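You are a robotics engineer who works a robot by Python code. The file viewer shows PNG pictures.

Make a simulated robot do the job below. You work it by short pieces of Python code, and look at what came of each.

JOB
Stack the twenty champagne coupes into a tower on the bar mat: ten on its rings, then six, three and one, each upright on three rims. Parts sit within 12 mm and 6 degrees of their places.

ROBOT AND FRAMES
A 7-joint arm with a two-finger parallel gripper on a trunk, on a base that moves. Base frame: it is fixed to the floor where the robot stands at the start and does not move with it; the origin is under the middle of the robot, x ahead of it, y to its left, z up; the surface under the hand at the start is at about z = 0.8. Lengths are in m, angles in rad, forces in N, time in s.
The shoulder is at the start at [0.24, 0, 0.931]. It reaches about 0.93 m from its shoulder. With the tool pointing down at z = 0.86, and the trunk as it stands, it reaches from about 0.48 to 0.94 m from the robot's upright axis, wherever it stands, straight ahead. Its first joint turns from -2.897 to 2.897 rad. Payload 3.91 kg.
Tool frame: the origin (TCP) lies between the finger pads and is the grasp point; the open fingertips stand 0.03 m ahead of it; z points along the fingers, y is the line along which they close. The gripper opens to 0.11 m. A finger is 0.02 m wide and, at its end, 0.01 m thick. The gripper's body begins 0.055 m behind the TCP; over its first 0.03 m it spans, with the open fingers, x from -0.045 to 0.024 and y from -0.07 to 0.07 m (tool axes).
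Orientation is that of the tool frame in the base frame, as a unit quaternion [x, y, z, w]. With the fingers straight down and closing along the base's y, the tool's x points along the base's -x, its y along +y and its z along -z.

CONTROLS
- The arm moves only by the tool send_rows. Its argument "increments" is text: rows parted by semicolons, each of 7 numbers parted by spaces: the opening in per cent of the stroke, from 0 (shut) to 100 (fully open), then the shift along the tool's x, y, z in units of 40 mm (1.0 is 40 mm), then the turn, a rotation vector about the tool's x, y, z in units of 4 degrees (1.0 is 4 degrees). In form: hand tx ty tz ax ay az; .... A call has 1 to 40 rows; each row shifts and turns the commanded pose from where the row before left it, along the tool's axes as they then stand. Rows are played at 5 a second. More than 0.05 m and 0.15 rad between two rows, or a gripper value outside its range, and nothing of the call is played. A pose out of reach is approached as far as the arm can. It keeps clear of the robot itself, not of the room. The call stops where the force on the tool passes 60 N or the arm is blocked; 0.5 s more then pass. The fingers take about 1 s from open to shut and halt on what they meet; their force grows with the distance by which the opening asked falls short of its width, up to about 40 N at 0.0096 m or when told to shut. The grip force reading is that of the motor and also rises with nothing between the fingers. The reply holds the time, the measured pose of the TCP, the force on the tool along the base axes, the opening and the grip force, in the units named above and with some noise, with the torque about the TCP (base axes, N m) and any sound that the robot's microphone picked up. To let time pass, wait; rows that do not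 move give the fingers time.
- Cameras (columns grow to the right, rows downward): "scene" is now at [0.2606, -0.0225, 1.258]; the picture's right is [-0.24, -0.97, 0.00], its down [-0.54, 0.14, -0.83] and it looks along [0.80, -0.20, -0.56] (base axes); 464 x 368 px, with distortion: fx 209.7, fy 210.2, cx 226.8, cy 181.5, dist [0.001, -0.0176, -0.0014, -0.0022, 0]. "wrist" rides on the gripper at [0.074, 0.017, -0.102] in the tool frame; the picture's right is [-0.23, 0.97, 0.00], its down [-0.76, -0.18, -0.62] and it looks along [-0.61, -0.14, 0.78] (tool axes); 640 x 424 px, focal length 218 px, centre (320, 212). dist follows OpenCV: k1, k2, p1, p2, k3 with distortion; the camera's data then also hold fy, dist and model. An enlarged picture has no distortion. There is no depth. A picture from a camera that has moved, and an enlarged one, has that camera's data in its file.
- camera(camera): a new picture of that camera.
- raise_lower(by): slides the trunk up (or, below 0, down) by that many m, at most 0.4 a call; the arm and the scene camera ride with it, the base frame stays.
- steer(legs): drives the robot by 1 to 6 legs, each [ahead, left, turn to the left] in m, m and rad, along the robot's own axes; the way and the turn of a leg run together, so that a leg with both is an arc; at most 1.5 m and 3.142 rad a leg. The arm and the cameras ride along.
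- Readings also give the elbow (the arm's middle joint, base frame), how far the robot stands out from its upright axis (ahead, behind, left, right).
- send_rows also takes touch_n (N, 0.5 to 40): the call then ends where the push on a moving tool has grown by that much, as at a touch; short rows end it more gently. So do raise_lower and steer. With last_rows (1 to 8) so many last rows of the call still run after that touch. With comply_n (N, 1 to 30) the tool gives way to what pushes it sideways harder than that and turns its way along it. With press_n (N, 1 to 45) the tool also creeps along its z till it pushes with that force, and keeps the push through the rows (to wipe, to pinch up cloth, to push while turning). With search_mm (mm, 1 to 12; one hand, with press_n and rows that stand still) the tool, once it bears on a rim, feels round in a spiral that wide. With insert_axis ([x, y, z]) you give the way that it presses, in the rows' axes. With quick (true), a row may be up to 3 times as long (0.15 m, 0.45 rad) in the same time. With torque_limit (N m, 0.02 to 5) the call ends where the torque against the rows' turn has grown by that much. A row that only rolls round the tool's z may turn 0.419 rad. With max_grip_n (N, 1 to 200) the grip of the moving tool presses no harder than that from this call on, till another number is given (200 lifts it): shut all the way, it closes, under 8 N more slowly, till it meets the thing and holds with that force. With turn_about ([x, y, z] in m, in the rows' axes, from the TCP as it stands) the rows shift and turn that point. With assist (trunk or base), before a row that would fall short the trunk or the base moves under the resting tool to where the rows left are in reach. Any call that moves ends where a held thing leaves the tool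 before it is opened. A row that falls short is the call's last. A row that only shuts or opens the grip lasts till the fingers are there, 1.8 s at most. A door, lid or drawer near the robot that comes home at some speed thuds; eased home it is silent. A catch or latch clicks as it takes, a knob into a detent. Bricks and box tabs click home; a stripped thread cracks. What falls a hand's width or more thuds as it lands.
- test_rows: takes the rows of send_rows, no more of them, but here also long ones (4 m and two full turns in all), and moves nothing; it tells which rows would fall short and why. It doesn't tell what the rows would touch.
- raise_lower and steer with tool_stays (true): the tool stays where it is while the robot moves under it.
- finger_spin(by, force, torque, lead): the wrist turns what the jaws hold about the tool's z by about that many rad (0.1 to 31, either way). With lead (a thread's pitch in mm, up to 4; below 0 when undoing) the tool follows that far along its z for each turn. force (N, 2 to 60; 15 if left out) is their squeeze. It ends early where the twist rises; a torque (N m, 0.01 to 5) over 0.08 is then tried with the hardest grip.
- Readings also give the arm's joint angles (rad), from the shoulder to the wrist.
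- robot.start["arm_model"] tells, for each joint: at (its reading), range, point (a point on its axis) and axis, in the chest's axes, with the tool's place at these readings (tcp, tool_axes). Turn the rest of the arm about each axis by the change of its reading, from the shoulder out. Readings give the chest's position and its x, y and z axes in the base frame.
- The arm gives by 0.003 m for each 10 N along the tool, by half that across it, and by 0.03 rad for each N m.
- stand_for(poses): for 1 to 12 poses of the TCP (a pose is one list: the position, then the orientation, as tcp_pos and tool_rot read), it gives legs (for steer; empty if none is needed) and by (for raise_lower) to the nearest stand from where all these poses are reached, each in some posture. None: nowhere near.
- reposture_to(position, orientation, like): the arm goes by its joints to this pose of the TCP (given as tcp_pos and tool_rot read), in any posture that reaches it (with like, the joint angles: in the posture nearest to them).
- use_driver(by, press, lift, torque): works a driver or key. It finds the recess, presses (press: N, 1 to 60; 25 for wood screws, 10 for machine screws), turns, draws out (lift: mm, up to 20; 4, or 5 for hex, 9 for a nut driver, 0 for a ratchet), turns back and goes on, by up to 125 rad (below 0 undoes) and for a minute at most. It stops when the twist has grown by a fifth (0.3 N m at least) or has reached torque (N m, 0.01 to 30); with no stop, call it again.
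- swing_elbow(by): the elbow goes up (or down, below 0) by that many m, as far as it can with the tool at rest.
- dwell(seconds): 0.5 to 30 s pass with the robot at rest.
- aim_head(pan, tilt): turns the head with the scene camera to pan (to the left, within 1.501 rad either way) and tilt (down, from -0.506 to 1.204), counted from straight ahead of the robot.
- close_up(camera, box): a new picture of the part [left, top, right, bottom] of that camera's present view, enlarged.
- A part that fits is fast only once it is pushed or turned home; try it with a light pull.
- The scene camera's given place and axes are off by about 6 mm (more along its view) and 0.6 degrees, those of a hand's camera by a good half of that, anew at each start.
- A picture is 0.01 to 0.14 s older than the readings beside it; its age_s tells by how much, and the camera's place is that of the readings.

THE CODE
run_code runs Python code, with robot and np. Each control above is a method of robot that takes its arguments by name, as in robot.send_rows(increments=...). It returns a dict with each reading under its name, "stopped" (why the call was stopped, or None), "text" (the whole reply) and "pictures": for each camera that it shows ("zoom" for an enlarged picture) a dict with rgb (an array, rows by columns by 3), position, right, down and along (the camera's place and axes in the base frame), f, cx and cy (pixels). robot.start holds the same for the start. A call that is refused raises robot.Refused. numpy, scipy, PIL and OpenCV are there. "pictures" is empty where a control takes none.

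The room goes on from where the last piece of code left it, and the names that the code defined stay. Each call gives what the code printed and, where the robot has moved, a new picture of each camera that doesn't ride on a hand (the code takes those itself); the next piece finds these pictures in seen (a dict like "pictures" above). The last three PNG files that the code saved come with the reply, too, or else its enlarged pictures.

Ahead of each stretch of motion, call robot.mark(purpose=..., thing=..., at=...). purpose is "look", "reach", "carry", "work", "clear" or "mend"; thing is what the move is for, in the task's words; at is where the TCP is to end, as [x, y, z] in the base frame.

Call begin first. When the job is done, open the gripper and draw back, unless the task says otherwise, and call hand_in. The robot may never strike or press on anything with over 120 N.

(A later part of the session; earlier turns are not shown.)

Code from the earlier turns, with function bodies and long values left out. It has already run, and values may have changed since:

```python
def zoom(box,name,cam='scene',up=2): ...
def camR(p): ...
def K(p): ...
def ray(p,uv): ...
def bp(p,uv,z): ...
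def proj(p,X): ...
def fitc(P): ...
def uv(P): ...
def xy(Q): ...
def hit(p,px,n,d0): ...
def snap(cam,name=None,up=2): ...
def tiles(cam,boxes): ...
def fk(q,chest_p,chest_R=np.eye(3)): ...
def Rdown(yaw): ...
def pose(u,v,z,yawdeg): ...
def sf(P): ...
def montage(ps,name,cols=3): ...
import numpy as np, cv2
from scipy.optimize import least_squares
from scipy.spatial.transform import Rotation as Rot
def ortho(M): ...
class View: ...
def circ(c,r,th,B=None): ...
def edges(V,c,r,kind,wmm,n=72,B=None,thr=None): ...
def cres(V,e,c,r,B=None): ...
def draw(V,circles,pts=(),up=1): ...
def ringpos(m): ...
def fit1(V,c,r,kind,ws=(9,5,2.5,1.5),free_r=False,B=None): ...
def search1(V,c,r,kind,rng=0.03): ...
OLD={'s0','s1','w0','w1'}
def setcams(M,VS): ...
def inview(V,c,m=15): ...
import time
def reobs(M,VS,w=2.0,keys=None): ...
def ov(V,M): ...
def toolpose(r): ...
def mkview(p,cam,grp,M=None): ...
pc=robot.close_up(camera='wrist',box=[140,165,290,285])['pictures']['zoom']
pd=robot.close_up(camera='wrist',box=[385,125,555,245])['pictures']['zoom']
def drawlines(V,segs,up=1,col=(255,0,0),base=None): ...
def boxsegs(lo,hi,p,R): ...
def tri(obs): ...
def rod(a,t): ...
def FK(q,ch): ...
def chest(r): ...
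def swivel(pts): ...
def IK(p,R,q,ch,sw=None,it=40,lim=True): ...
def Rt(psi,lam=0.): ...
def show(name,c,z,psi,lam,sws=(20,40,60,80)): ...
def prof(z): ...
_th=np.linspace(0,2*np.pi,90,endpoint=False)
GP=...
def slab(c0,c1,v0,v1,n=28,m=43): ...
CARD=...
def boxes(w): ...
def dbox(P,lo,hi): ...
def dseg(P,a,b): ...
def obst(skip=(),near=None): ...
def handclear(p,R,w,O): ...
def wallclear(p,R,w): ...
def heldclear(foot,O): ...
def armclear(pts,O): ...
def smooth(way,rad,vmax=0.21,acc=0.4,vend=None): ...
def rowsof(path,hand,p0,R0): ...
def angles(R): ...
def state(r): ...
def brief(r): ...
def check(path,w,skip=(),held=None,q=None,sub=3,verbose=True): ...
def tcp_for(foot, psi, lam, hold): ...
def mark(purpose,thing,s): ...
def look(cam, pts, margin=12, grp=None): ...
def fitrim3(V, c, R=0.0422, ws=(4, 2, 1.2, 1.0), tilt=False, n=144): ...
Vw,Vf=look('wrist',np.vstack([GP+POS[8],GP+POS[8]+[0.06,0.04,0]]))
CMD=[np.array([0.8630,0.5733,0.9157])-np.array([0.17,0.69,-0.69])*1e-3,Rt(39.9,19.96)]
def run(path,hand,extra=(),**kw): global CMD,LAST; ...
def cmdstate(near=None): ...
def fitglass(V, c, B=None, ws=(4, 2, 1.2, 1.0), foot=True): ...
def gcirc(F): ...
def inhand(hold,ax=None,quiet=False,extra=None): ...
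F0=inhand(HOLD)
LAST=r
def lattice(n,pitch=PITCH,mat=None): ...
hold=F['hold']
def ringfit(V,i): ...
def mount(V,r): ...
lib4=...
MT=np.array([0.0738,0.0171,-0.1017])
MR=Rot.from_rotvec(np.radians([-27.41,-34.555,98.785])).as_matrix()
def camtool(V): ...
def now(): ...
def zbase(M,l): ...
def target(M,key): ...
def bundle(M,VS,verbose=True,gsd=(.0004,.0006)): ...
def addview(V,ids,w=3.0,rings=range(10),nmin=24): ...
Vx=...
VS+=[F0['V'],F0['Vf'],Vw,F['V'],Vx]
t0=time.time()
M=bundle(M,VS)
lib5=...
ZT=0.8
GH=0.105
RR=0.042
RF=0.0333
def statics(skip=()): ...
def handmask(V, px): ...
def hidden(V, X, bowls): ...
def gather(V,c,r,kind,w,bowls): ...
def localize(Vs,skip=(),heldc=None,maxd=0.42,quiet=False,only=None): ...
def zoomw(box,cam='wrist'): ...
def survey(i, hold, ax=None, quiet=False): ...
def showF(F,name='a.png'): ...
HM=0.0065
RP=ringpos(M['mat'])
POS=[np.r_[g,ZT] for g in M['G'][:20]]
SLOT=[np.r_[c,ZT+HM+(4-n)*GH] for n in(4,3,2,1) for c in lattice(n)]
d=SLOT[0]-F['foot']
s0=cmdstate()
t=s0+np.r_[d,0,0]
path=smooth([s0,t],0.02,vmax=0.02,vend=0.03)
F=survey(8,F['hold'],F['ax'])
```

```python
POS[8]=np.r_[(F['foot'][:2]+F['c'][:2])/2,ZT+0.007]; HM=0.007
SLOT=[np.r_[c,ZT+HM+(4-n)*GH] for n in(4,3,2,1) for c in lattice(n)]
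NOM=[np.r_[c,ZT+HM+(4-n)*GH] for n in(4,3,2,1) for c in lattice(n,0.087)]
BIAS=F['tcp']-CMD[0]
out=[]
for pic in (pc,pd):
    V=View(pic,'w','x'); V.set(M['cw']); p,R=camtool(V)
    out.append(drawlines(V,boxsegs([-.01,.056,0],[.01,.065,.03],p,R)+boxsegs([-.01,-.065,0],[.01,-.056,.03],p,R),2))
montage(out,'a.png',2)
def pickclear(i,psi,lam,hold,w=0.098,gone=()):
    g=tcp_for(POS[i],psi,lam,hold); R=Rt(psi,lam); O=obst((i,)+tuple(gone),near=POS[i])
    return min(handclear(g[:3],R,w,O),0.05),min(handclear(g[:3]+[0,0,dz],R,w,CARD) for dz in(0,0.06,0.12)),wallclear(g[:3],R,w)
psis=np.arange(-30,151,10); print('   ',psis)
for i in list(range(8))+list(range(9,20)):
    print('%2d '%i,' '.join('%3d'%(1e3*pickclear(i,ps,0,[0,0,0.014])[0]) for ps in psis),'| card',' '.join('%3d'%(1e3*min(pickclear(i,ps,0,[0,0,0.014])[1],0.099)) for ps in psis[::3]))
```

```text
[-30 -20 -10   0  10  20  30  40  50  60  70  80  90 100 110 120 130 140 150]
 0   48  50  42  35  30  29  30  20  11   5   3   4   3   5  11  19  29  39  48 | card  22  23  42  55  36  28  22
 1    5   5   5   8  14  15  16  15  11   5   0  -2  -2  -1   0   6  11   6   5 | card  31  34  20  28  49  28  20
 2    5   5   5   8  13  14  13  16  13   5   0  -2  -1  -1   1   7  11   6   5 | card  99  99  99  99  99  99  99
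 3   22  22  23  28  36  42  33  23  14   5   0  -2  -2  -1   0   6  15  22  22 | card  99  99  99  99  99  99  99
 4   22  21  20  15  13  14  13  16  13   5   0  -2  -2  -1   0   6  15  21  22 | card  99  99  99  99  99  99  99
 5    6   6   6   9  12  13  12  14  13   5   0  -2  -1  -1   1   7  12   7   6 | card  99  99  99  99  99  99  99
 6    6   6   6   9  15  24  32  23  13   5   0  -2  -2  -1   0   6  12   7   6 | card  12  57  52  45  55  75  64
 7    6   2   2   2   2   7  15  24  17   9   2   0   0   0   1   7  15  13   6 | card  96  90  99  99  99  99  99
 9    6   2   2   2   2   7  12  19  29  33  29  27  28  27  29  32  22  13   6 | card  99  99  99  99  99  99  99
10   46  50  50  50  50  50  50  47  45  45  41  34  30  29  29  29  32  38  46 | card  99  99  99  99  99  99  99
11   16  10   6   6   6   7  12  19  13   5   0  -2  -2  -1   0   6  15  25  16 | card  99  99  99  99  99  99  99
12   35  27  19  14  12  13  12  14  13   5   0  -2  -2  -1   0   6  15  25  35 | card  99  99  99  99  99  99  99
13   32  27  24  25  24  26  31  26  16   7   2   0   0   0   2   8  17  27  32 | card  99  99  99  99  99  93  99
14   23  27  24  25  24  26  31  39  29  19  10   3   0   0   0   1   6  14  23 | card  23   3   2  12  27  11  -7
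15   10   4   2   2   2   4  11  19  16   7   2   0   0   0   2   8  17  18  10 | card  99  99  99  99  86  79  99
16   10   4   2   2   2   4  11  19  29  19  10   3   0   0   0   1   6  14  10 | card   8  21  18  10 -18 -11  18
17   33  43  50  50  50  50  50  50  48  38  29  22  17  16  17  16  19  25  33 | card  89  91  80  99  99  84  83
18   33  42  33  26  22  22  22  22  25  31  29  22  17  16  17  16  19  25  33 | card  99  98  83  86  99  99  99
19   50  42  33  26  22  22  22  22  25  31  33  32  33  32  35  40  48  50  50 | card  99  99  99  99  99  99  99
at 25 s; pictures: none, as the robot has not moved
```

View /workdir/runs/start0/a.png

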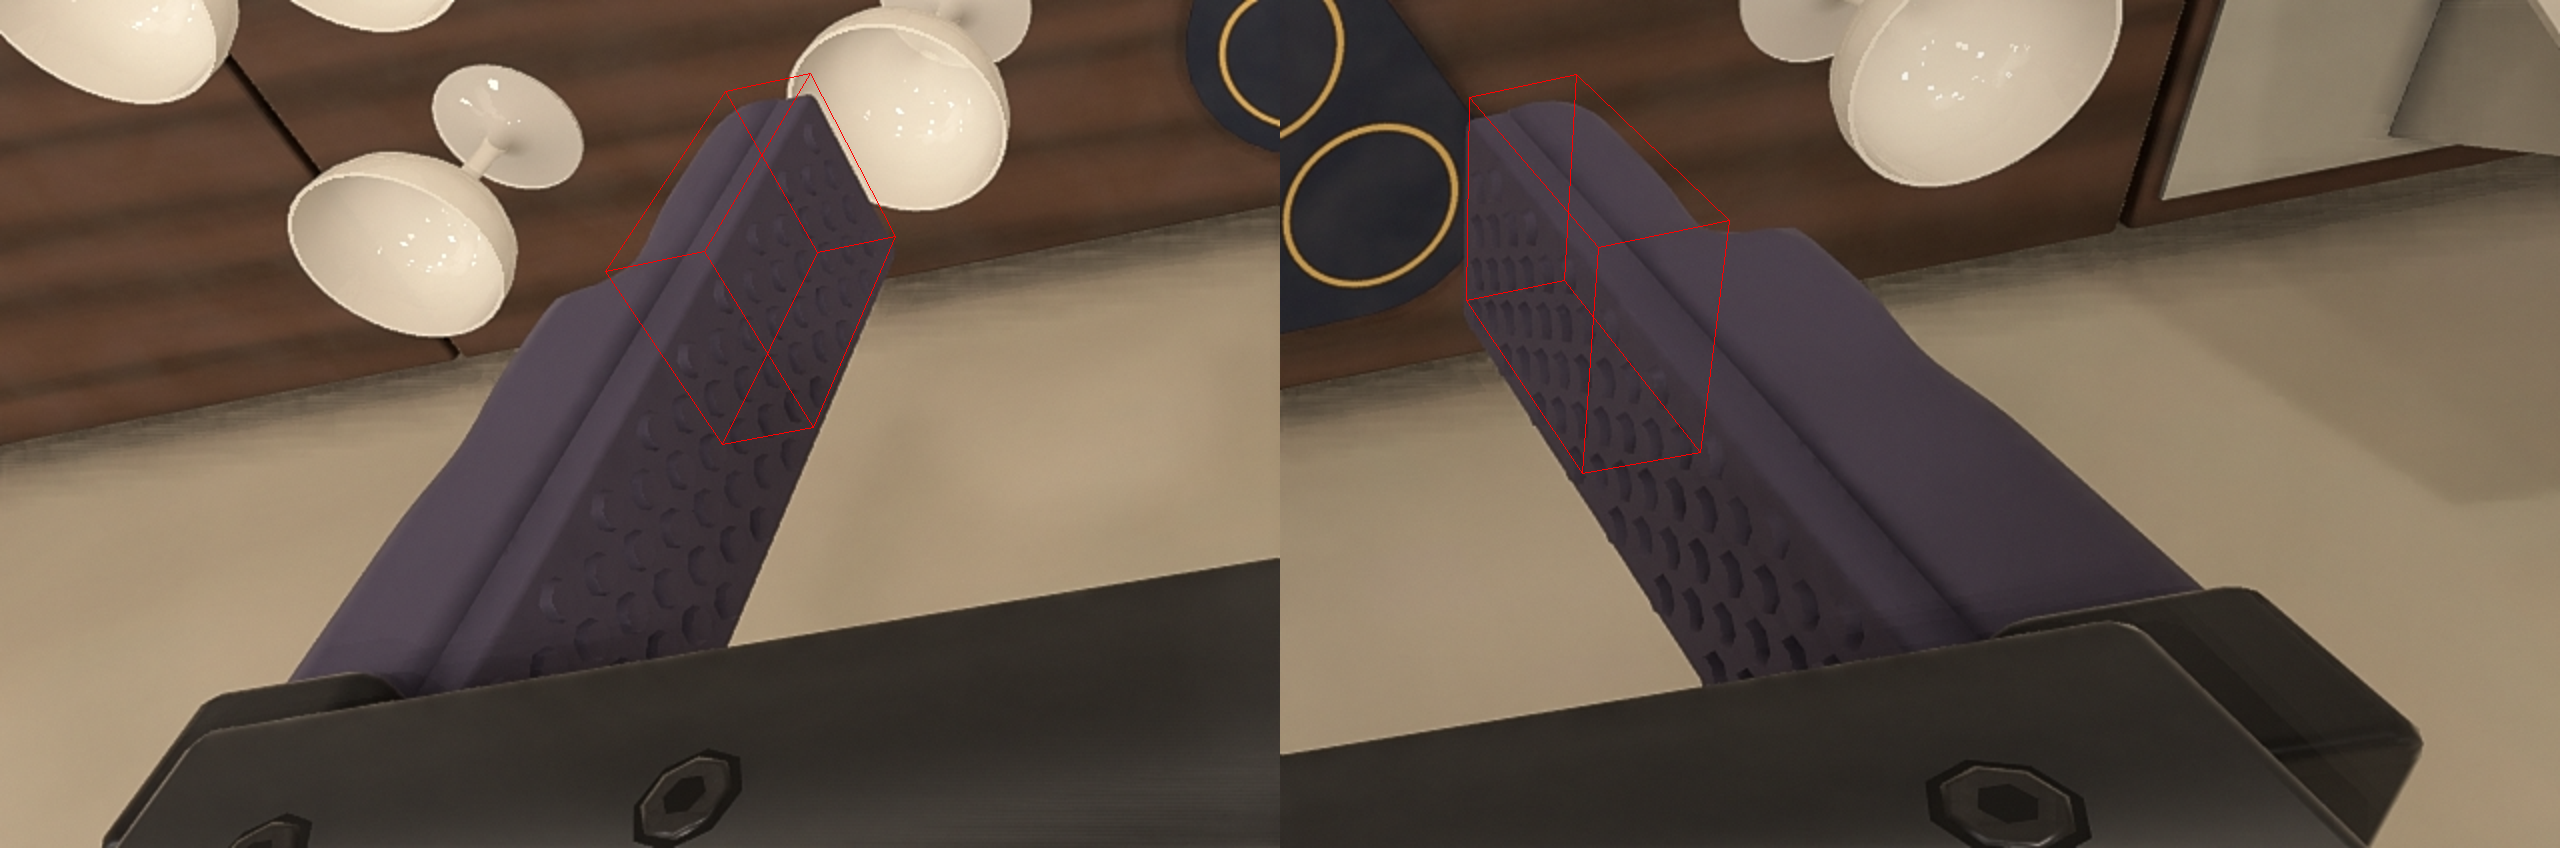

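```python
Vc=View(pc,'w','x'); Vd=View(pd,'w','x'); Vc.set(M['cw']); Vd.set(M['cw']); p,R=camtool(Vc)
def fres(x):
    d=x[:3]*1e-3; hg=0.056+x[3]*1e-3; hw=0.01+x[4]*1e-3; out=[]
    for V,sy,c1,c2,l1,l2 in((Vc,-1,(812,94),(894,247),(463,688),(728,645)),(Vd,1,(189,121),(185,316),(610,655),(422,686))):
        for sx,c,l in((1,c1,l1),(-1,c2,l2)):
            q=(V.proj(np.array([p+R@(d+[sx*hw,sy*hg,z]) for z in(0.03,-0.03)]))+.5)*2
            out+=list((q[0]-c)/3); t=(q[1]-q[0])/np.linalg.norm(q[1]-q[0]); out.append(((np.array(l)-q[0])@[t[1],-t[0]])/5)
    return np.r_[out,x[3]/0.4,x[4]/0.5]
s=least_squares(fres,np.zeros(5)); print(s.x,np.round(s.fun,1),np.sqrt(np.diag(np.linalg.inv(s.jac.T@s.jac))))
print('held z,x,y',F['hold'])
```

```text
[-1.5835 -0.5742 -0.5319  0.0409 -0.3721] [-0.1  0.1 -0.9  0.   1.   0.5 -1.4  0.6 -2.2 -0.8 -0.2 -0.3  0.1 -0.7] [0.525  0.1583 0.9911 0.3965 0.1454]
held z,x,y [-0.0024 -0.0004  0.0117]
at 25 s; pictures: none, as the robot has not moved
```

```python
MT=np.array([0.0754,0.01755,-0.1012]); BIAS=np.array([1.5,-0.5,-1.2])*1e-3
lib6=r'''
UP=np.array([0,0,1.,0,0]); STILL='0 0 0 0 0 0 0'
def b5(): return np.r_[BIAS,0,0]
def route(s0,s1,zt,w,skip=(),held=None,vias=((None,)),rad=0.06,need=0.028,vmax=0.21):
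    # s0, s1: true hand poses; zt: travel height
    best=None
    for via in vias:
        a=s0.copy(); b=s1.copy(); a[2]=max(zt,s0[2]+0.008); b[2]=max(zt,s1[2]+0.008); way=[s0,a]
        if via is not None:
            pts=[a[:2]]+[np.array(x) for x in np.atleast_2d(via)]+[b[:2]]; L=np.r_[0,np.cumsum(np.linalg.norm(np.diff(pts,axis=0),axis=1))]
            for x,f in zip(pts[1:-1],L[1:-1]/L[-1]): way.append(np.r_[x,(a*(1-f)+b*f)[2:]])
        way+=[b,s1]
        path=smooth(way,[rad]+[0.12]*(len(way)-4)+[rad],vend=0.25,vmax=vmax)
        res,arm,q=check(path,w,skip=skip,held=held,verbose=False,sub=2)
        m=min(res[:,2].min(),res[:,5].min())
        if best is None or m>best[0]: best=(m,path,via)
        if m>=need: best=(m,path,via); break
    res,arm,q=check(best[1],w,skip=skip,held=held); print('   via',best[2])
    return best[1],res,arm
VIAS=[None,(0.72,0.56),(0.75,0.54),(0.77,0.52),(0.79,0.5)]
def send(path,hand,extra=(),**kw):
    path=np.array(path)-b5(); path[0]=cmdstate()
    r=run(path,hand,extra,**kw)
    assert not r['stopped'] and 'cut short' not in r, r['text']
    return r
def true(): return cmdstate()+b5()
def release(i,n,pct=85,lift=0.036,back=0.0,after=89):
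    global LAST
    s0=true(); t=s0+UP*lift; f=np.array([np.cos(np.radians(s0[3])),np.sin(np.radians(s0[3])),0,0,0]); t-=f*back
    path=smooth([s0,t],0.01,acc=0.2,vend=0.3)
    res,_,_=check(path,pct*0.0011,skip=(i,))
    mark('clear','champagne coupe %d'%n,t)
    r=send(np.vstack([s0,path]),pct)
def placed(i,quiet=False):
    p,R=now(); F=survey(i,R.T@(POS[i]+[0,0,GH]-p),quiet=quiet); c=(F['c']+F['foot'])/2-[0,0,GH/2]
    print('   moved on release mm',np.round((c-POS[i])*1e3,2),'tilt %.2f'%np.degrees(np.arccos(F['B'][2,2])))
    assert np.linalg.norm(c-POS[i])<0.004
    POS[i][:2]=c[:2]; return F
def reach(i,n,psi,lam,hold,zt=None,vias=VIAS,pct=89,hov=0.032,need=0.028):
    global BIAS
    s0=true(); g=tcp_for(POS[i],psi,lam,hold)
    path,res,arm=route(s0,g+UP*hov,zt or max(s0[2]+0.015,g[2]+0.06),pct*0.0011,vias=vias,need=need)
    assert res[:,1].min()>0.008 and res[:,2].min()>0.015 and res[:,3].min()>0.012 and arm[:,0].min()>0.015 and arm[:,1].min()>0.02 and arm[:,3].max()<0.002
    tr=robot.test_rows(increments=';'.join(rowsof(path-b5(),pct,*CMD)))['text']; assert 'every row is in reach' in tr,tr
    mark('reach','champagne coupe %d'%n,g)
    send(path,pct)
    return g
def descend(i,g,hold,pct=89):
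    global BIAS
    p,R=now(); F=survey(i,R.T@(POS[i]+[0,0,GH]-p)); c=(F['c']+F['foot'])/2-[0,0,GH/2]; print('   coupe - estimate mm',np.round((c-POS[i])*1e3,2))
    assert np.linalg.norm(c-POS[i])<0.004 and F['n'][0]>90,'coupe not where expected'
    s0=cmdstate(); R=Rt(*s0[3:]); d=R@(F['hold']-np.array(hold)); BIAS=F['tcp']-CMD[0]
    s0=true(); path=smooth([s0,s0+np.r_[d[:2],0,0,0]+UP*d[2]*0.35,s0+np.r_[d,0,0]],0.01,acc=0.25,vend=0.2)
    res,_,_=check(path,pct*0.0011); assert res[:,1].min()>0.003
    send(path,pct)
    return F
def grip(i,hold):
    global LAST
    F=survey(i,np.array(hold),quiet=True); off=F['hold']-hold
    assert F['n'][0]>90 and abs(off[1])<0.003 and abs(off[0])<0.0025 and abs(off[2])<0.004,'coupe not centred'
    r=robot.send_rows(increments=STILL,max_grip_n=10); LAST=r; print('   grip: width',r['width'],'force',r['grip_force'],r.get('mean force'),r['stopped'])
    assert 0.081<r['width']<0.087
    return survey(i,F['hold'],quiet=True)
def carry(i,n,F,slot,psi,zfoot,vias=VIAS,hov=0.02,need=0.028):
    s0=true(); t=tcp_for(slot,psi,s0[4],F['hold']); dz=t[2]-slot[2]
    path,res,arm=route(s0,t+UP*hov,zfoot+dz,0.084,skip=(i,),held=F['hold'],vias=vias,need=need)
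    assert res[:,1].min()>0.003 and res[:,2].min()>0.015 and res[:,3].min()>0.012 and res[:,4].min()>0.005 and res[:,5].min()>0.015 and arm[:,0].min()>0.015 and arm[:,1].min()>0.02 and arm[:,3].max()<0.002
    tr=robot.test_rows(increments=';'.join(rowsof(path-b5(),0,*CMD)))['text']; assert 'every row is in reach' in tr,tr
    mark('carry','champagne coupe %d'%n,t)
    send(path,0)
    return survey(i,F['hold'],F['ax'])
def lower(i,F,slot,sink=0.0005):
    global BIAS
    BIAS=F['tcp']-CMD[0]; assert F['n'][0]>90 and F['B'][2,2]>np.cos(np.radians(2))
    d=slot-np.r_[(F['foot'][:2]+F['c'][:2])/2,F['foot'][2]]-[0,0,sink]; assert np.linalg.norm(d[:2])<0.006
    s0=true(); path=smooth([s0,s0+np.r_[d[:2],d[2]*0.35,0,0],s0+np.r_[d,0,0]],0.006,vmax=0.024,vend=0.03)
    res,_,_=check(path,0.084,skip=(i,),held=F['hold'])
    r=send(path,0,extra=[STILL]*2,touch_n=8)
    F=survey(i,F['hold'],F['ax']); POS[i]=np.r_[(F['foot'][:2]+F['c'][:2])/2,slot[2]]
    print('   set down: off its slot mm',np.round((POS[i]-slot)[:2]*1e3,2),'foot z',round(F['foot'][2],4),'mean force',r.get('mean force'))
    return F
'''
open('lib6.py','w').write(lib6); exec(lib6)
release(8,1)
F=placed(8); showF(F)
```

```text
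rows 4 hand-glass 0.0837@1.3 hand-card 0.2076@0.3 wall 0.0177@0.3 held-glass 1.0000@0.3 held-card 1.0000@0.3 | arm-card 0.078 arm-glass 0.204 sw end 73 err 0.0000 q [-1.09  1.78  1.79  1.7   1.75  1.28  1.69]
t 26.5 tcp [0.9195 0.9796 0.961 ] psi,lam,roll [45.09 19.92 -0.13] w 0.0937 grip 0.1 F [-0.6, -0.2, -0.7] | q [-1.09  1.78  1.78  1.71  1.74  1.27  1.68] elbow [0.56  1.094 1.232] sw 73 chest z 1.164 arm-card 0.094  {"joints allow a turn about the tool's z of": [1.222, -5.061]}
   measured - commanded (mm, deg) [-0.89 -1.82  0.8   0.09 -0.08]
   camera offset mm/mrad [ 0.13 -0.49 -1.39 -0.32  0.18 -0.46] sd [0.19 0.18 0.18] features [('foot', 17), ('rim', 17), ('ring', 0), ('ring', 1)]
   coupe: rim in tool mm [11.33  0.08 47.38] tilt [0.03 0.04] rim [0.9261 0.9843 0.9116] foot [0.9261 0.9842 0.8066] (143, 70) | hand - commanded [ 1.8  -0.91 -0.12]
   moved on release mm [ 0.28  0.07 -0.36] tilt 0.05
at 26 s; pictures: scene, a.png
```

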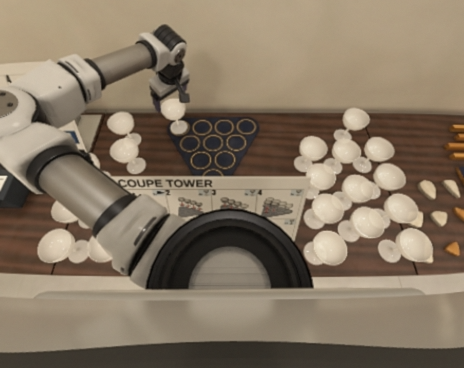

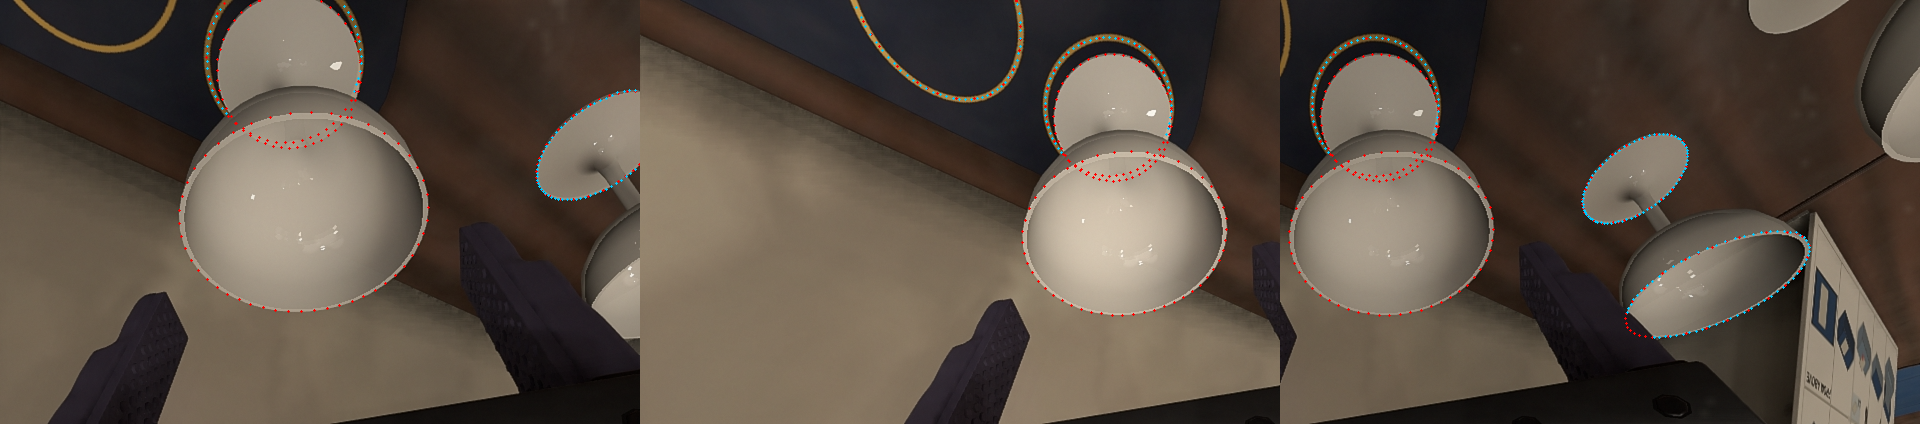

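```python
HL=np.array([-0.0015,0,0.014])
g=reach(7,2,42,20,HL)
F=descend(7,g,HL)
F=grip(7,HL); showF(F)
```

```text
rows 16 hand-glass 0.0150@16.0 hand-card 0.1014@10.0 wall 0.0163@0.3 held-glass 1.0000@0.3 held-card 1.0000@0.3 | arm-card 0.067 arm-glass 0.179 sw end 74 err 0.0000 q [-0.17  1.77  1.77  1.92  1.67  1.59  0.66]
   via None
t 30.0 tcp [0.7511 0.5176 0.9508] psi,lam,roll [42.15 20.06 -0.31] w 0.0977 grip 0.0 F [0.0, -0.5, 0.6] | q [-0.17  1.78  1.76  1.93  1.66  1.59  0.65] elbow [0.72  0.819 1.229] sw 74 chest z 1.163 arm-card 0.066  {"joints allow a turn about the tool's z of": [2.269, -3.665]}
   measured - commanded (mm, deg) [-0.01 -0.09 -0.04  0.15  0.06]
   camera offset mm/mrad [-0.13 -0.57 -1.4   0.03  1.03  0.04] sd [0.22 0.2  0.18] features [('foot', 9), ('foot', 10), ('rim', 9), ('rim', 10), ('ring', 6), ('ring', 8)]
   coupe: rim in tool mm [10.4  -0.34 45.6 ] tilt [-0.07  0.05] rim [0.7572 0.5217 0.9047] foot [0.7574 0.5216 0.7997] (140, 75) | hand - commanded [1.45 0.46 0.38]
   coupe - estimate mm [ 0.1   0.29 -0.26]
rows 4 hand-glass 0.0065@2.0 hand-card 0.1213@4.0 wall 0.1870@0.3 held-glass 1.0000@0.3 held-card 1.0000@0.3 | arm-card 0.057 arm-glass 0.147 sw end 74 err 0.0000 q [-0.16  1.73  1.82  1.92  1.72  1.56  0.64]
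t 31.3 tcp [0.7497 0.5163 0.9167] psi,lam,roll [42.15 20.06 -0.31] w 0.0977 grip 0.0 F [-0.3, 0.3, 0.2] | q [-0.15  1.73  1.83  1.92  1.72  1.56  0.63] elbow [0.722 0.815 1.21 ] sw 74 chest z 1.163 arm-card 0.057  {"joints allow a turn about the tool's z of": [2.269, -3.665]}
   measured - commanded (mm, deg) [-1.3  -0.93 -0.38  0.15  0.06]
   coupe: rim in tool mm [-2.77  0.37 13.06] tilt [0.11 0.05] rim [0.7575 0.5215 0.905 ] foot [0.7573 0.5214 0.8   ] (142, 72) | hand - commanded [ 1.36 -0.61 -0.8 ]
   grip: width 0.0824 force 10.7 [0.05, 0.14, 0.0] None
   coupe: rim in tool mm [-2.56  0.04 13.05] tilt [0.11 0.02] rim [0.7576 0.5214 0.9049] foot [0.7573 0.5214 0.7999] (137, 74) | hand - commanded [ 1.38 -0.33 -0.76]
at 33 s; pictures: scene, a.png
```

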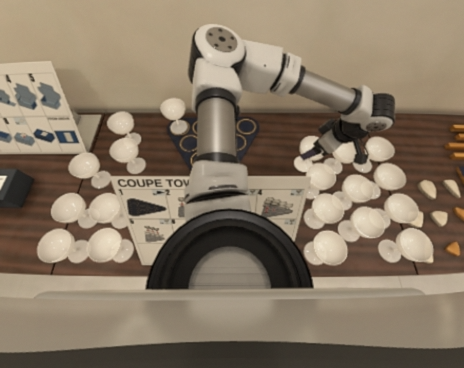

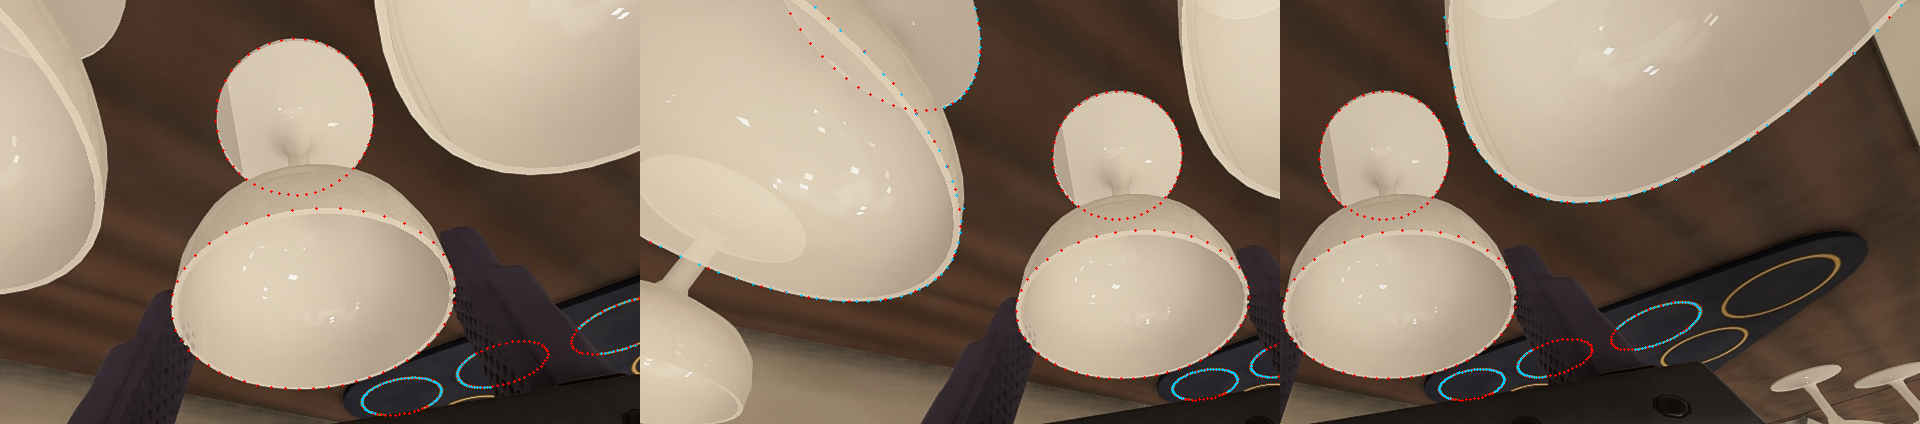

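```python
F=carry(7,2,F,SLOT[1],48,0.86)
showF(F,'a.png')
F=lower(7,F,SLOT[1]); showF(F,'b.png')
```

```text
rows 15 hand-glass 0.0137@15.0 hand-card 0.1136@5.3 wall 0.0195@14.3 held-glass 0.0093@15.0 held-card 0.0800@0.3 | arm-card 0.060 arm-glass 0.155 sw end 72 err 0.0000 q [-0.93  1.77  1.81  1.75  1.77  1.34  1.43]
   via None
t 36.3 tcp [0.9193 0.8865 0.9432] psi,lam,roll [47.9  19.92 -0.04] w 0.0824 grip 10.6 F [0.4, -0.4, -1.6] | q [-0.93  1.78  1.82  1.76  1.76  1.33  1.42] elbow [0.604 1.059 1.228] sw 72 chest z 1.163 arm-card 0.081  {"joints allow a turn about the tool's z of": [1.571, -4.712]}
   measured - commanded (mm, deg) [-1.48 -2.39  0.19 -0.1  -0.08]
   camera offset mm/mrad [ 0.5  -0.11 -0.85 -1.24 -0.32 -0.6 ] sd [0.16 0.13 0.17] features [('foot', 8), ('foot', 17), ('foot', 18), ('rim', 8), ('rim', 17), ('ring', 1), ('ring', 2), ('ring', 4)]
   coupe: rim in tool mm [-2.56  0.03 13.15] tilt [0.31 0.1 ] rim [0.9265 0.893  0.9311] foot [0.9259 0.8929 0.8261] (127, 66) | hand - commanded [ 1.02 -0.82 -0.36]
rows 6 hand-glass 0.0120@2.7 hand-card 0.2120@6.0 wall 0.0193@4.3 held-glass 0.0055@5.7 held-card 0.0800@0.3 | arm-card 0.074 arm-glass 0.173 sw end 72 err 0.0000 q [-0.92  1.75  1.85  1.75  1.8   1.31  1.41]
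t 38.0 tcp [0.9205 0.8894 0.9239] psi,lam,roll [47.99 19.92 -0.18] w 0.0824 grip 10.3 F [-0.6, 0.5, 2.0] | q [-0.93  1.75  1.84  1.76  1.8   1.31  1.41] elbow [0.605 1.06  1.218] sw 72 chest z 1.161 arm-card 0.072  {'mean force': [-0.1, 0.38, 1.94], "joints allow a turn about the tool's z of": [1.571, -4.887]}
   measured - commanded (mm, deg) [-0.9  -1.02  0.49 -0.01 -0.08]
   camera offset mm/mrad [ 0.83 -0.44 -0.96 -0.06 -0.12 -1.12] sd [0.15 0.11 0.15] features [('foot', 8), ('foot', 17), ('foot', 18), ('rim', 8), ('rim', 17), ('ring', 1), ('ring', 2), ('ring', 4)]
   coupe: rim in tool mm [-2.57  0.03 13.16] tilt [0.24 0.14] rim [0.9269 0.8963 0.9119] foot [0.9265 0.896  0.8069] (141, 67) | hand - commanded [ 0.79  0.87 -0.02]
   set down: off its slot mm [-0.12  1.69] foot z 0.8069 mean force [-0.1, 0.38, 1.94]
at 38 s; pictures: scene, a.png, b.png
```

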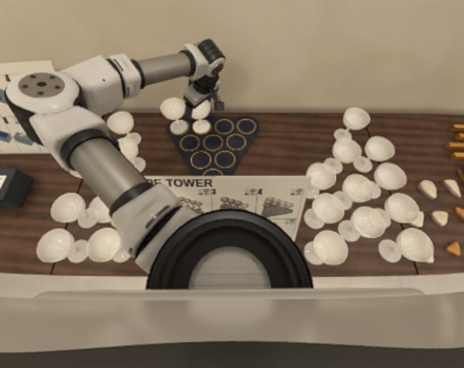

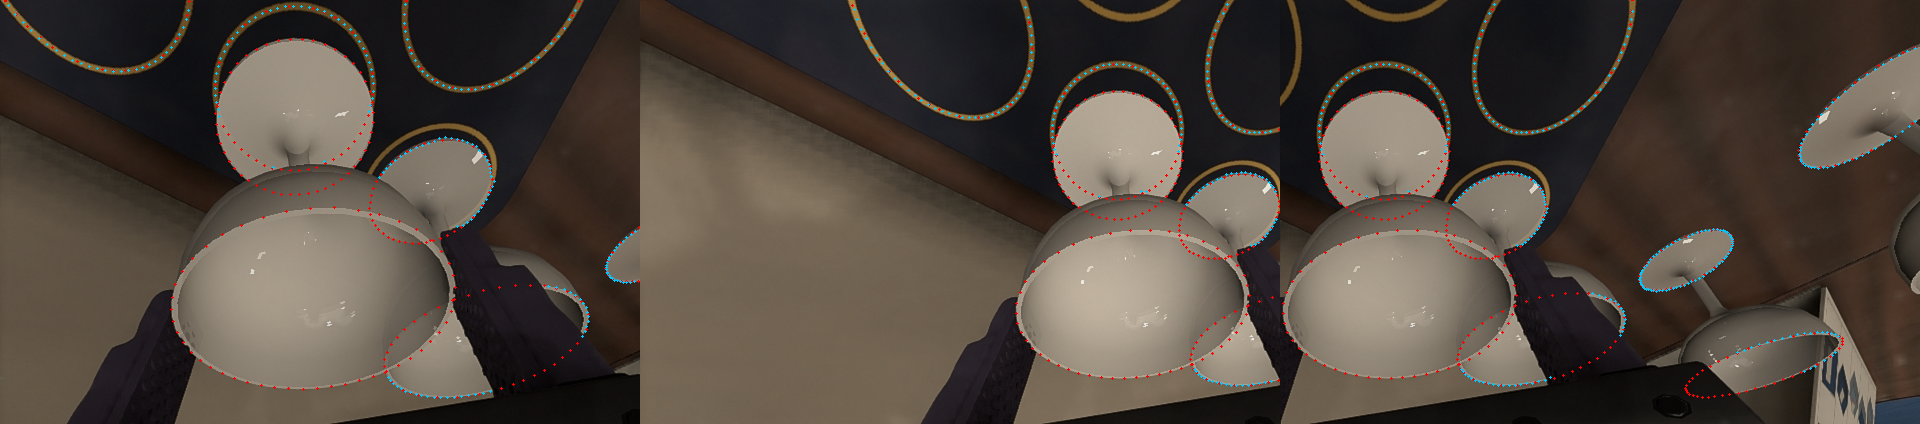

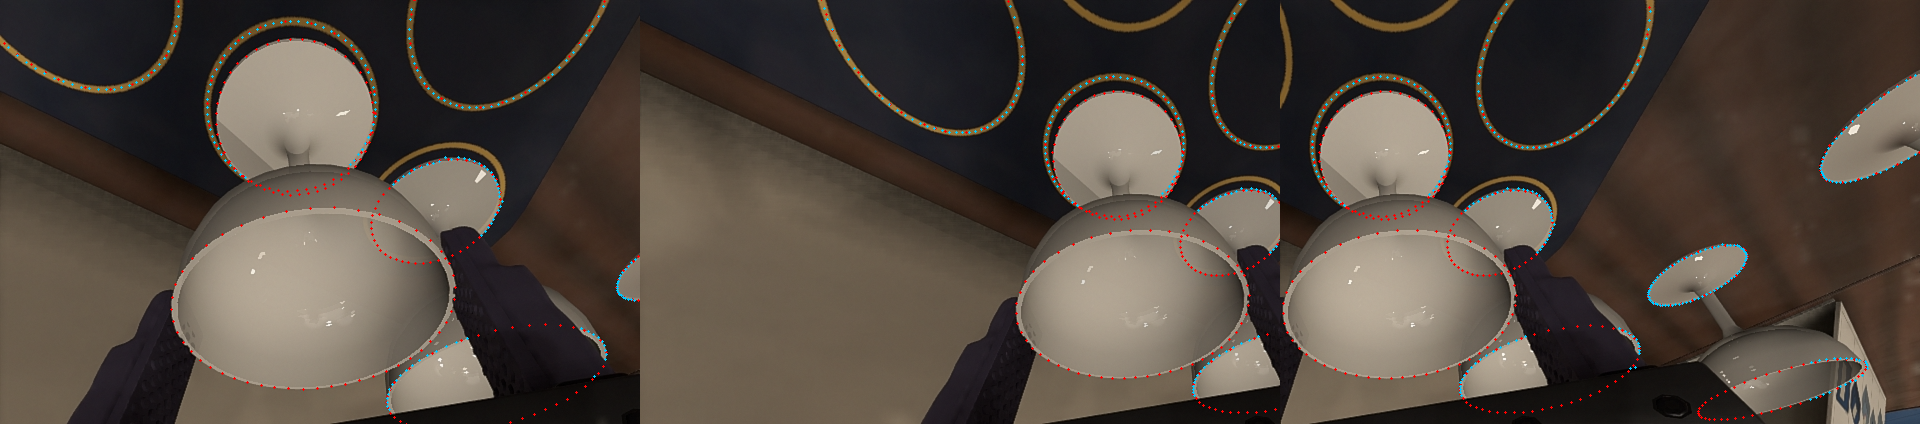

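```python
lib6=lib6.replace("    send(path,pct)\n    return g","    send(path,pct,extra=['%d 0 0 0 0 0 0'%pct])\n    return g").replace("    send(path,0)\n","    send(path,0,extra=[STILL]*2)\n").replace("sink=0.0005","sink=0.0002"); exec(lib6)
release(7,2); F=placed(7)
g=reach(10,3,42,20,HL)
F=descend(10,g,HL)
F=grip(10,HL); showF(F)
```

```text
rows 4 hand-glass 0.0114@2.0 hand-card 0.2123@0.3 wall 0.0158@0.3 held-glass 1.0000@0.3 held-card 1.0000@0.3 | arm-card 0.073 arm-glass 0.177 sw end 72 err 0.0000 q [-0.93  1.8   1.79  1.75  1.74  1.35  1.44]
t 40.2 tcp [0.9216 0.8898 0.9578] psi,lam,roll [47.99 19.92 -0.18] w 0.0933 grip 0.1 F [0.0, 0.9, -0.4] | q [-0.94  1.8   1.79  1.76  1.74  1.35  1.44] elbow [0.599 1.06  1.235] sw 72 chest z 1.161 arm-card 0.085  {"joints allow a turn about the tool's z of": [1.571, -4.712]}
   measured - commanded (mm, deg) [ 0.23 -0.59 -1.61 -0.01 -0.08]
   camera offset mm/mrad [-0.35 -0.48  0.5  -1.07 -0.18 -0.  ] sd [0.16 0.13 0.15] features [('foot', 8), ('foot', 17), ('foot', 18), ('rim', 8), ('rim', 17), ('ring', 1), ('ring', 2), ('ring', 4)]
   coupe: rim in tool mm [ 9.75  1.16 46.  ] tilt [0.05 0.04] rim [0.9269 0.8963 0.9117] foot [0.9268 0.8962 0.8067] (143, 73) | hand - commanded [ 1.83  0.47 -1.07]
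   moved on release mm [ 0.14  0.08 -0.29] tilt 0.06
rows 17 hand-glass 0.0150@17.0 hand-card 0.1997@6.7 wall 0.0142@0.3 held-glass 1.0000@0.3 held-card 1.0000@0.3 | arm-card 0.042 arm-glass 0.179 sw end 76 err 0.0000 q [0.39 1.65 1.81 0.89 1.68 1.59 1.13]
   via None
t 44.0 tcp [0.8727 0.3424 0.9503] psi,lam,roll [41.95 19.7  -0.17] w 0.0985 grip 0.0 F [0.9, -0.6, -0.1] | q [0.39 1.65 1.81 0.9  1.67 1.58 1.12] elbow [0.682 0.629 1.185] sw 76 chest z 1.163 arm-card 0.044  {"joints allow a turn about the tool's z of": [1.745, -4.189]}
   measured - commanded (mm, deg) [-1.46 -1.77  0.29 -0.05 -0.3 ]
   camera offset mm/mrad [ 1.04  0.14  0.16  0.04 -0.12 -0.14] sd [0.24 0.61 0.55] features [('rim', 9)]
   coupe: rim in tool mm [ 9.74 -0.54 44.12] tilt [-0.06  0.09] rim [0.88   0.3466 0.9056] foot [0.8801 0.3464 0.8006] (144, 79) | hand - commanded [ 1.02 -0.89  0.37]
   coupe - estimate mm [ 0.28 -0.99  0.58]
rows 4 hand-glass 0.0064@3.3 hand-card 0.3000@0.3 wall 0.0642@3.0 held-glass 1.0000@0.3 held-card 1.0000@0.3 | arm-card 0.033 arm-glass 0.148 sw end 76 err 0.0000 q [0.4  1.61 1.83 0.87 1.69 1.54 1.12]
t 45.1 tcp [0.8755 0.3417 0.9186] psi,lam,roll [41.95 19.7  -0.17] w 0.0985 grip 0.1 F [-0.6, -0.2, 1.1] | q [0.4  1.61 1.83 0.88 1.69 1.54 1.12] elbow [0.68  0.625 1.168] sw 76 chest z 1.163 arm-card 0.034  {"joints allow a turn about the tool's z of": [1.745, -4.189]}
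   measured - commanded (mm, deg) [ 1.2  -1.9   0.74 -0.05 -0.3 ]
   coupe: rim in tool mm [-0.71  1.39 14.67] tilt [0.07 0.09] rim [0.88   0.3476 0.905 ] foot [0.8799 0.3474 0.8   ] (143, 60) | hand - commanded [ 2.35 -0.77  0.75]
   grip: width 0.0837 force 11.1 [0.01, 0.23, -0.15] None
   coupe: rim in tool mm [-0.69  0.01 14.32] tilt [ 0.51 -0.38] rim [0.8808 0.3465 0.9055] foot [0.8799 0.3472 0.8005] (144, 60) | hand - commanded [ 2.37 -0.67  0.85]
at 47 s; pictures: scene, a.png
```

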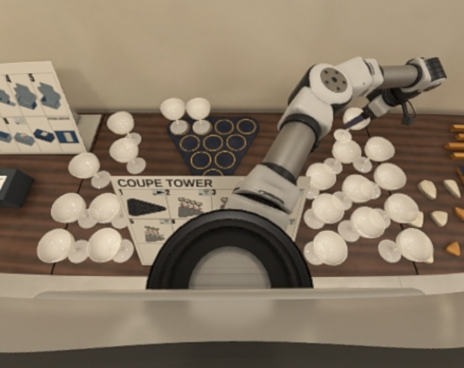

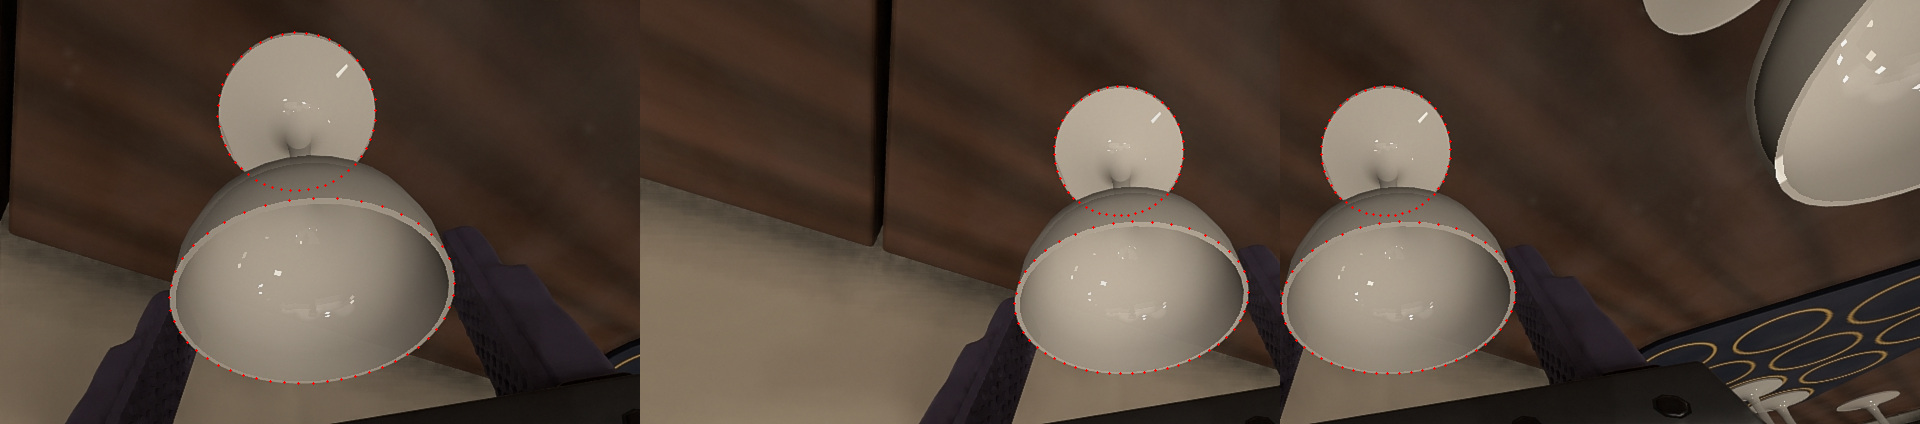

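```python
MB=np.array([1.5,-0.2,-0.4])*1e-3
lib6=lib6.replace("d=R@(F['hold']-np.array(hold)); BIAS=F['tcp']-CMD[0]","BIAS=0.5*(F['tcp']-CMD[0])+0.5*MB; d=R@(F['hold']-np.array(hold))+(F['tcp']-CMD[0]-BIAS)*[1,1,0]")
lib6=lib6.replace("    BIAS=F['tcp']-CMD[0]; assert F['n'][0]>90 and","    BIAS=F['tcp']-CMD[0]; dev=0.5*(BIAS-MB)*[1,1,0]; BIAS=BIAS-dev; assert F['n'][0]>90 and").replace("-[0,0,sink]; assert","-[0,0,sink]+dev; assert")
exec(lib6); BIAS=MB.copy()
F=carry(10,3,F,SLOT[2],48,0.86)
F=lower(10,F,SLOT[2]); showF(F,'b.png')
```

```text
rows 16 hand-glass 0.0145@16.0 hand-card 0.2078@10.3 wall 0.0175@15.0 held-glass 0.0107@16.0 held-card 0.0800@0.3 | arm-card 0.036 arm-glass 0.156 sw end 72 err 0.0000 q [-0.75  1.78  1.82  1.74  1.74  1.38  1.27]
   via None
t 50.4 tcp [0.9232 0.8002 0.9441] psi,lam,roll [48.01 19.92 -0.06] w 0.0836 grip 10.7 F [-0.2, -0.3, -0.6] | q [-0.75  1.77  1.81  1.75  1.75  1.39  1.27] elbow [0.644 1.013 1.226] sw 72 chest z 1.162 arm-card 0.073  {'mean force': [-0.05, -0.51, -0.98], "joints allow a turn about the tool's z of": [1.745, -4.538]}
   measured - commanded (mm, deg) [ 0.46 -0.89 -1.52  0.01 -0.08]
   camera offset mm/mrad [ 0.03 -0.15 -0.22 -0.19 -0.18  0.17] sd [0.17 0.16 0.17] features [('foot', 7), ('foot', 8), ('rim', 7), ('rim', 8), ('ring', 2), ('ring', 3), ('ring', 4), ('ring', 5)]
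   coupe: rim in tool mm [-0.67  0.03 14.29] tilt [ 0.72 -0.53] rim [0.9281 0.8048 0.9298] foot [0.9268 0.8058 0.8248] (128, 66) | hand - commanded [ 1.73 -0.31 -2.59]
rows 6 hand-glass 0.0118@1.7 hand-card 0.2148@6.0 wall 0.0168@4.3 held-glass 0.0077@6.0 held-card 0.0800@0.3 | arm-card 0.066 arm-glass 0.175 sw end 72 err 0.0000 q [-0.74  1.75  1.84  1.74  1.78  1.37  1.26]
t 52.2 tcp [0.9235 0.8003 0.926 ] psi,lam,roll [47.99 19.92 -0.18] w 0.0836 grip 11.4 F [-0.7, 0.0, -0.9] | q [-0.74  1.75  1.84  1.74  1.78  1.37  1.26] elbow [0.651 1.008 1.217] sw 72 chest z 1.162 arm-card 0.067  {'mean force': [-0.26, 0.04, -1.28], "joints allow a turn about the tool's z of": [1.745, -4.538]}
   measured - commanded (mm, deg) [ 0.14 -0.37 -1.59 -0.01 -0.08]
   camera offset mm/mrad [-1.32 -0.07  0.27 -0.28  0.55 -1.09] sd [0.16 0.14 0.15] features [('foot', 7), ('foot', 8), ('rim', 7), ('ring', 2), ('ring', 3), ('ring', 4), ('ring', 5)]
   coupe: rim in tool mm [-0.68  0.02 14.31] tilt [ 0.71 -0.47] rim [0.9286 0.8042 0.9125] foot [0.9273 0.8051 0.8075] (144, 53) | hand - commanded [ 1.54 -0.44 -1.78]
   set down: off its slot mm [-0.03 -0.33] foot z 0.8075 mean force [-0.26, 0.04, -1.28]
at 52 s; pictures: scene, b.png
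```

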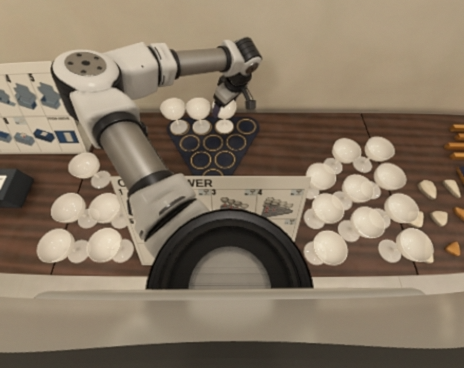

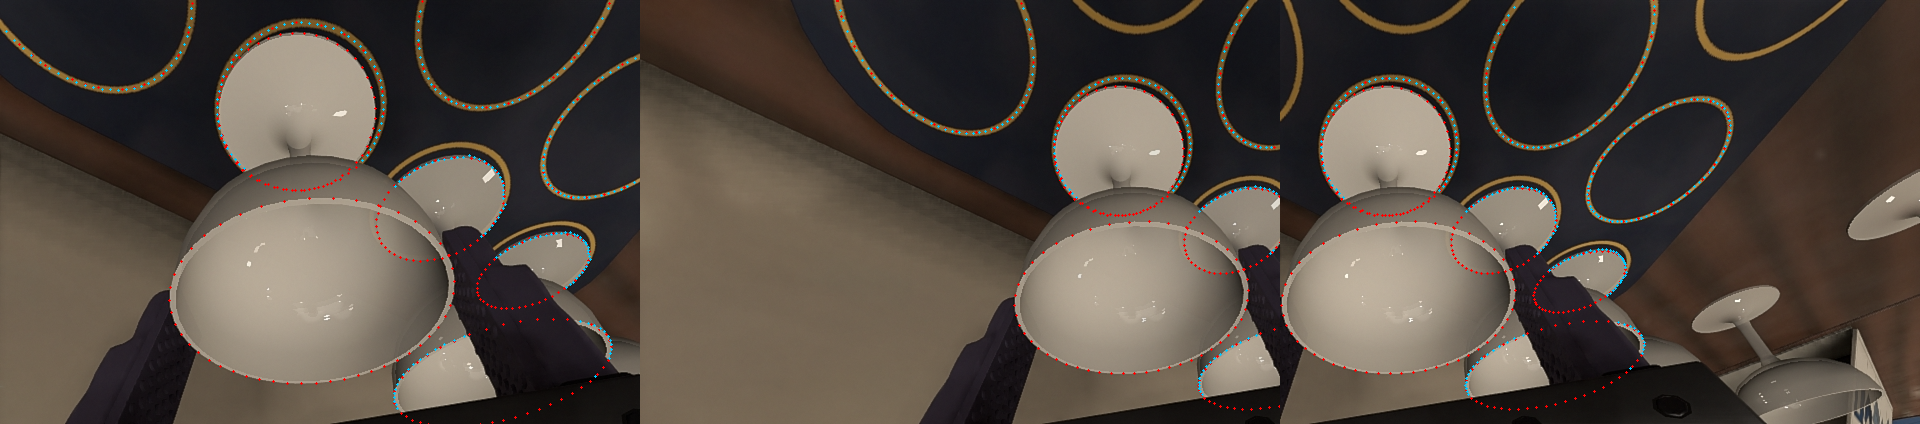

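```python
lib6=lib6.replace("d=slot-np.r_[(F['foot'][:2]+F['c'][:2])/2,F['foot'][2]]","d=slot-F['foot']").replace("POS[i]=np.r_[(F['foot'][:2]+F['c'][:2])/2,slot[2]]","POS[i]=np.r_[F['foot'][:2],slot[2]]")
lib6+=r'''
def seat(i,F,slot):
    # go on down if the foot is still a little above what it is to stand on
    gap=F['foot'][2]-slot[2]; fz=LAST.get('mean force',[0,0,0])[2]
    if fz<-0.6 and gap>0.0003:
        assert gap<0.003
        s0=true(); r=send(np.array([s0,s0-UP*(gap+0.0002)]),0,extra=[STILL]*2,touch_n=8)
        F=survey(i,F['hold'],F['ax'],quiet=True); POS[i]=np.r_[F['foot'][:2],slot[2]]
    return F
'''
exec(lib6); POS[10][:2]=F['foot'][:2]
F=seat(10,F,SLOT[2])
release(10,3); F=placed(10)
g=reach(9,4,42,20,HL)
F=descend(9,g,HL)
F=grip(9,HL); showF(F)
```

```text
t 53.0 tcp [0.9235 0.8003 0.9262] psi,lam,roll [47.99 19.92 -0.18] w 0.0836 grip 10.7 F [0.0, 0.0, -1.5] | q [-0.74  1.75  1.84  1.74  1.78  1.37  1.26] elbow [0.651 1.008 1.217] sw 72 chest z 1.162 arm-card 0.067  {'mean force': [0.75, 0.07, -0.8], "joints allow a turn about the tool's z of": [1.745, -4.538]}
   measured - commanded (mm, deg) [ 0.14 -0.37 -0.67 -0.01 -0.08]
   coupe: rim in tool mm [-0.68  0.02 14.31] tilt [ 0.7  -0.47] rim [0.9286 0.8042 0.9127] foot [0.9273 0.8051 0.8077] (144, 52) | hand - commanded [ 1.56 -0.45 -0.88]
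rows 4 hand-glass 0.0111@1.7 hand-card 0.2149@0.3 wall 0.0132@0.3 held-glass 1.0000@0.3 held-card 1.0000@0.3 | arm-card 0.068 arm-glass 0.178 sw end 72 err 0.0000 q [-0.75  1.79  1.79  1.74  1.73  1.41  1.29]
t 54.9 tcp [0.9228 0.801  0.9624] psi,lam,roll [47.99 19.92 -0.18] w 0.0936 grip 0.0 F [-0.8, -0.2, -0.3] | q [-0.76  1.8   1.78  1.75  1.72  1.41  1.29] elbow [0.645 1.012 1.237] sw 72 chest z 1.162 arm-card 0.080  {"joints allow a turn about the tool's z of": [1.745, -4.538]}
   measured - commanded (mm, deg) [-0.56  0.33 -0.47 -0.01 -0.08]
   camera offset mm/mrad [ 0.5   0.28 -1.12 -0.41  0.13  0.04] sd [0.17 0.15 0.15] features [('foot', 7), ('foot', 8), ('rim', 7), ('rim', 8), ('ring', 2), ('ring', 3), ('ring', 4), ('ring', 5)]
   coupe: rim in tool mm [12.14  0.74 49.62] tilt [0.04 0.09] rim [0.9276 0.8054 0.9119] foot [0.9275 0.8053 0.8069] (144, 60) | hand - commanded [ 1.2   0.37 -0.16]
   moved on release mm [ 0.24  0.28 -0.13] tilt 0.10
rows 15 hand-glass 0.0150@15.0 hand-card 0.1525@7.0 wall 0.0118@0.3 held-glass 1.0000@0.3 held-card 1.0000@0.3 | arm-card 0.060 arm-glass 0.179 sw end 75 err 0.0000 q [0.12 1.74 1.78 1.64 1.63 1.63 0.66]
   via None
Traceback (most recent call last):
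  File "code38", line 15, in <module>
    g=reach(9,4,42,20,HL)
AssertionError
at 55 s; pictures: scene, 189_zoom.png, 190_zoom.png, 191_zoom.png
```

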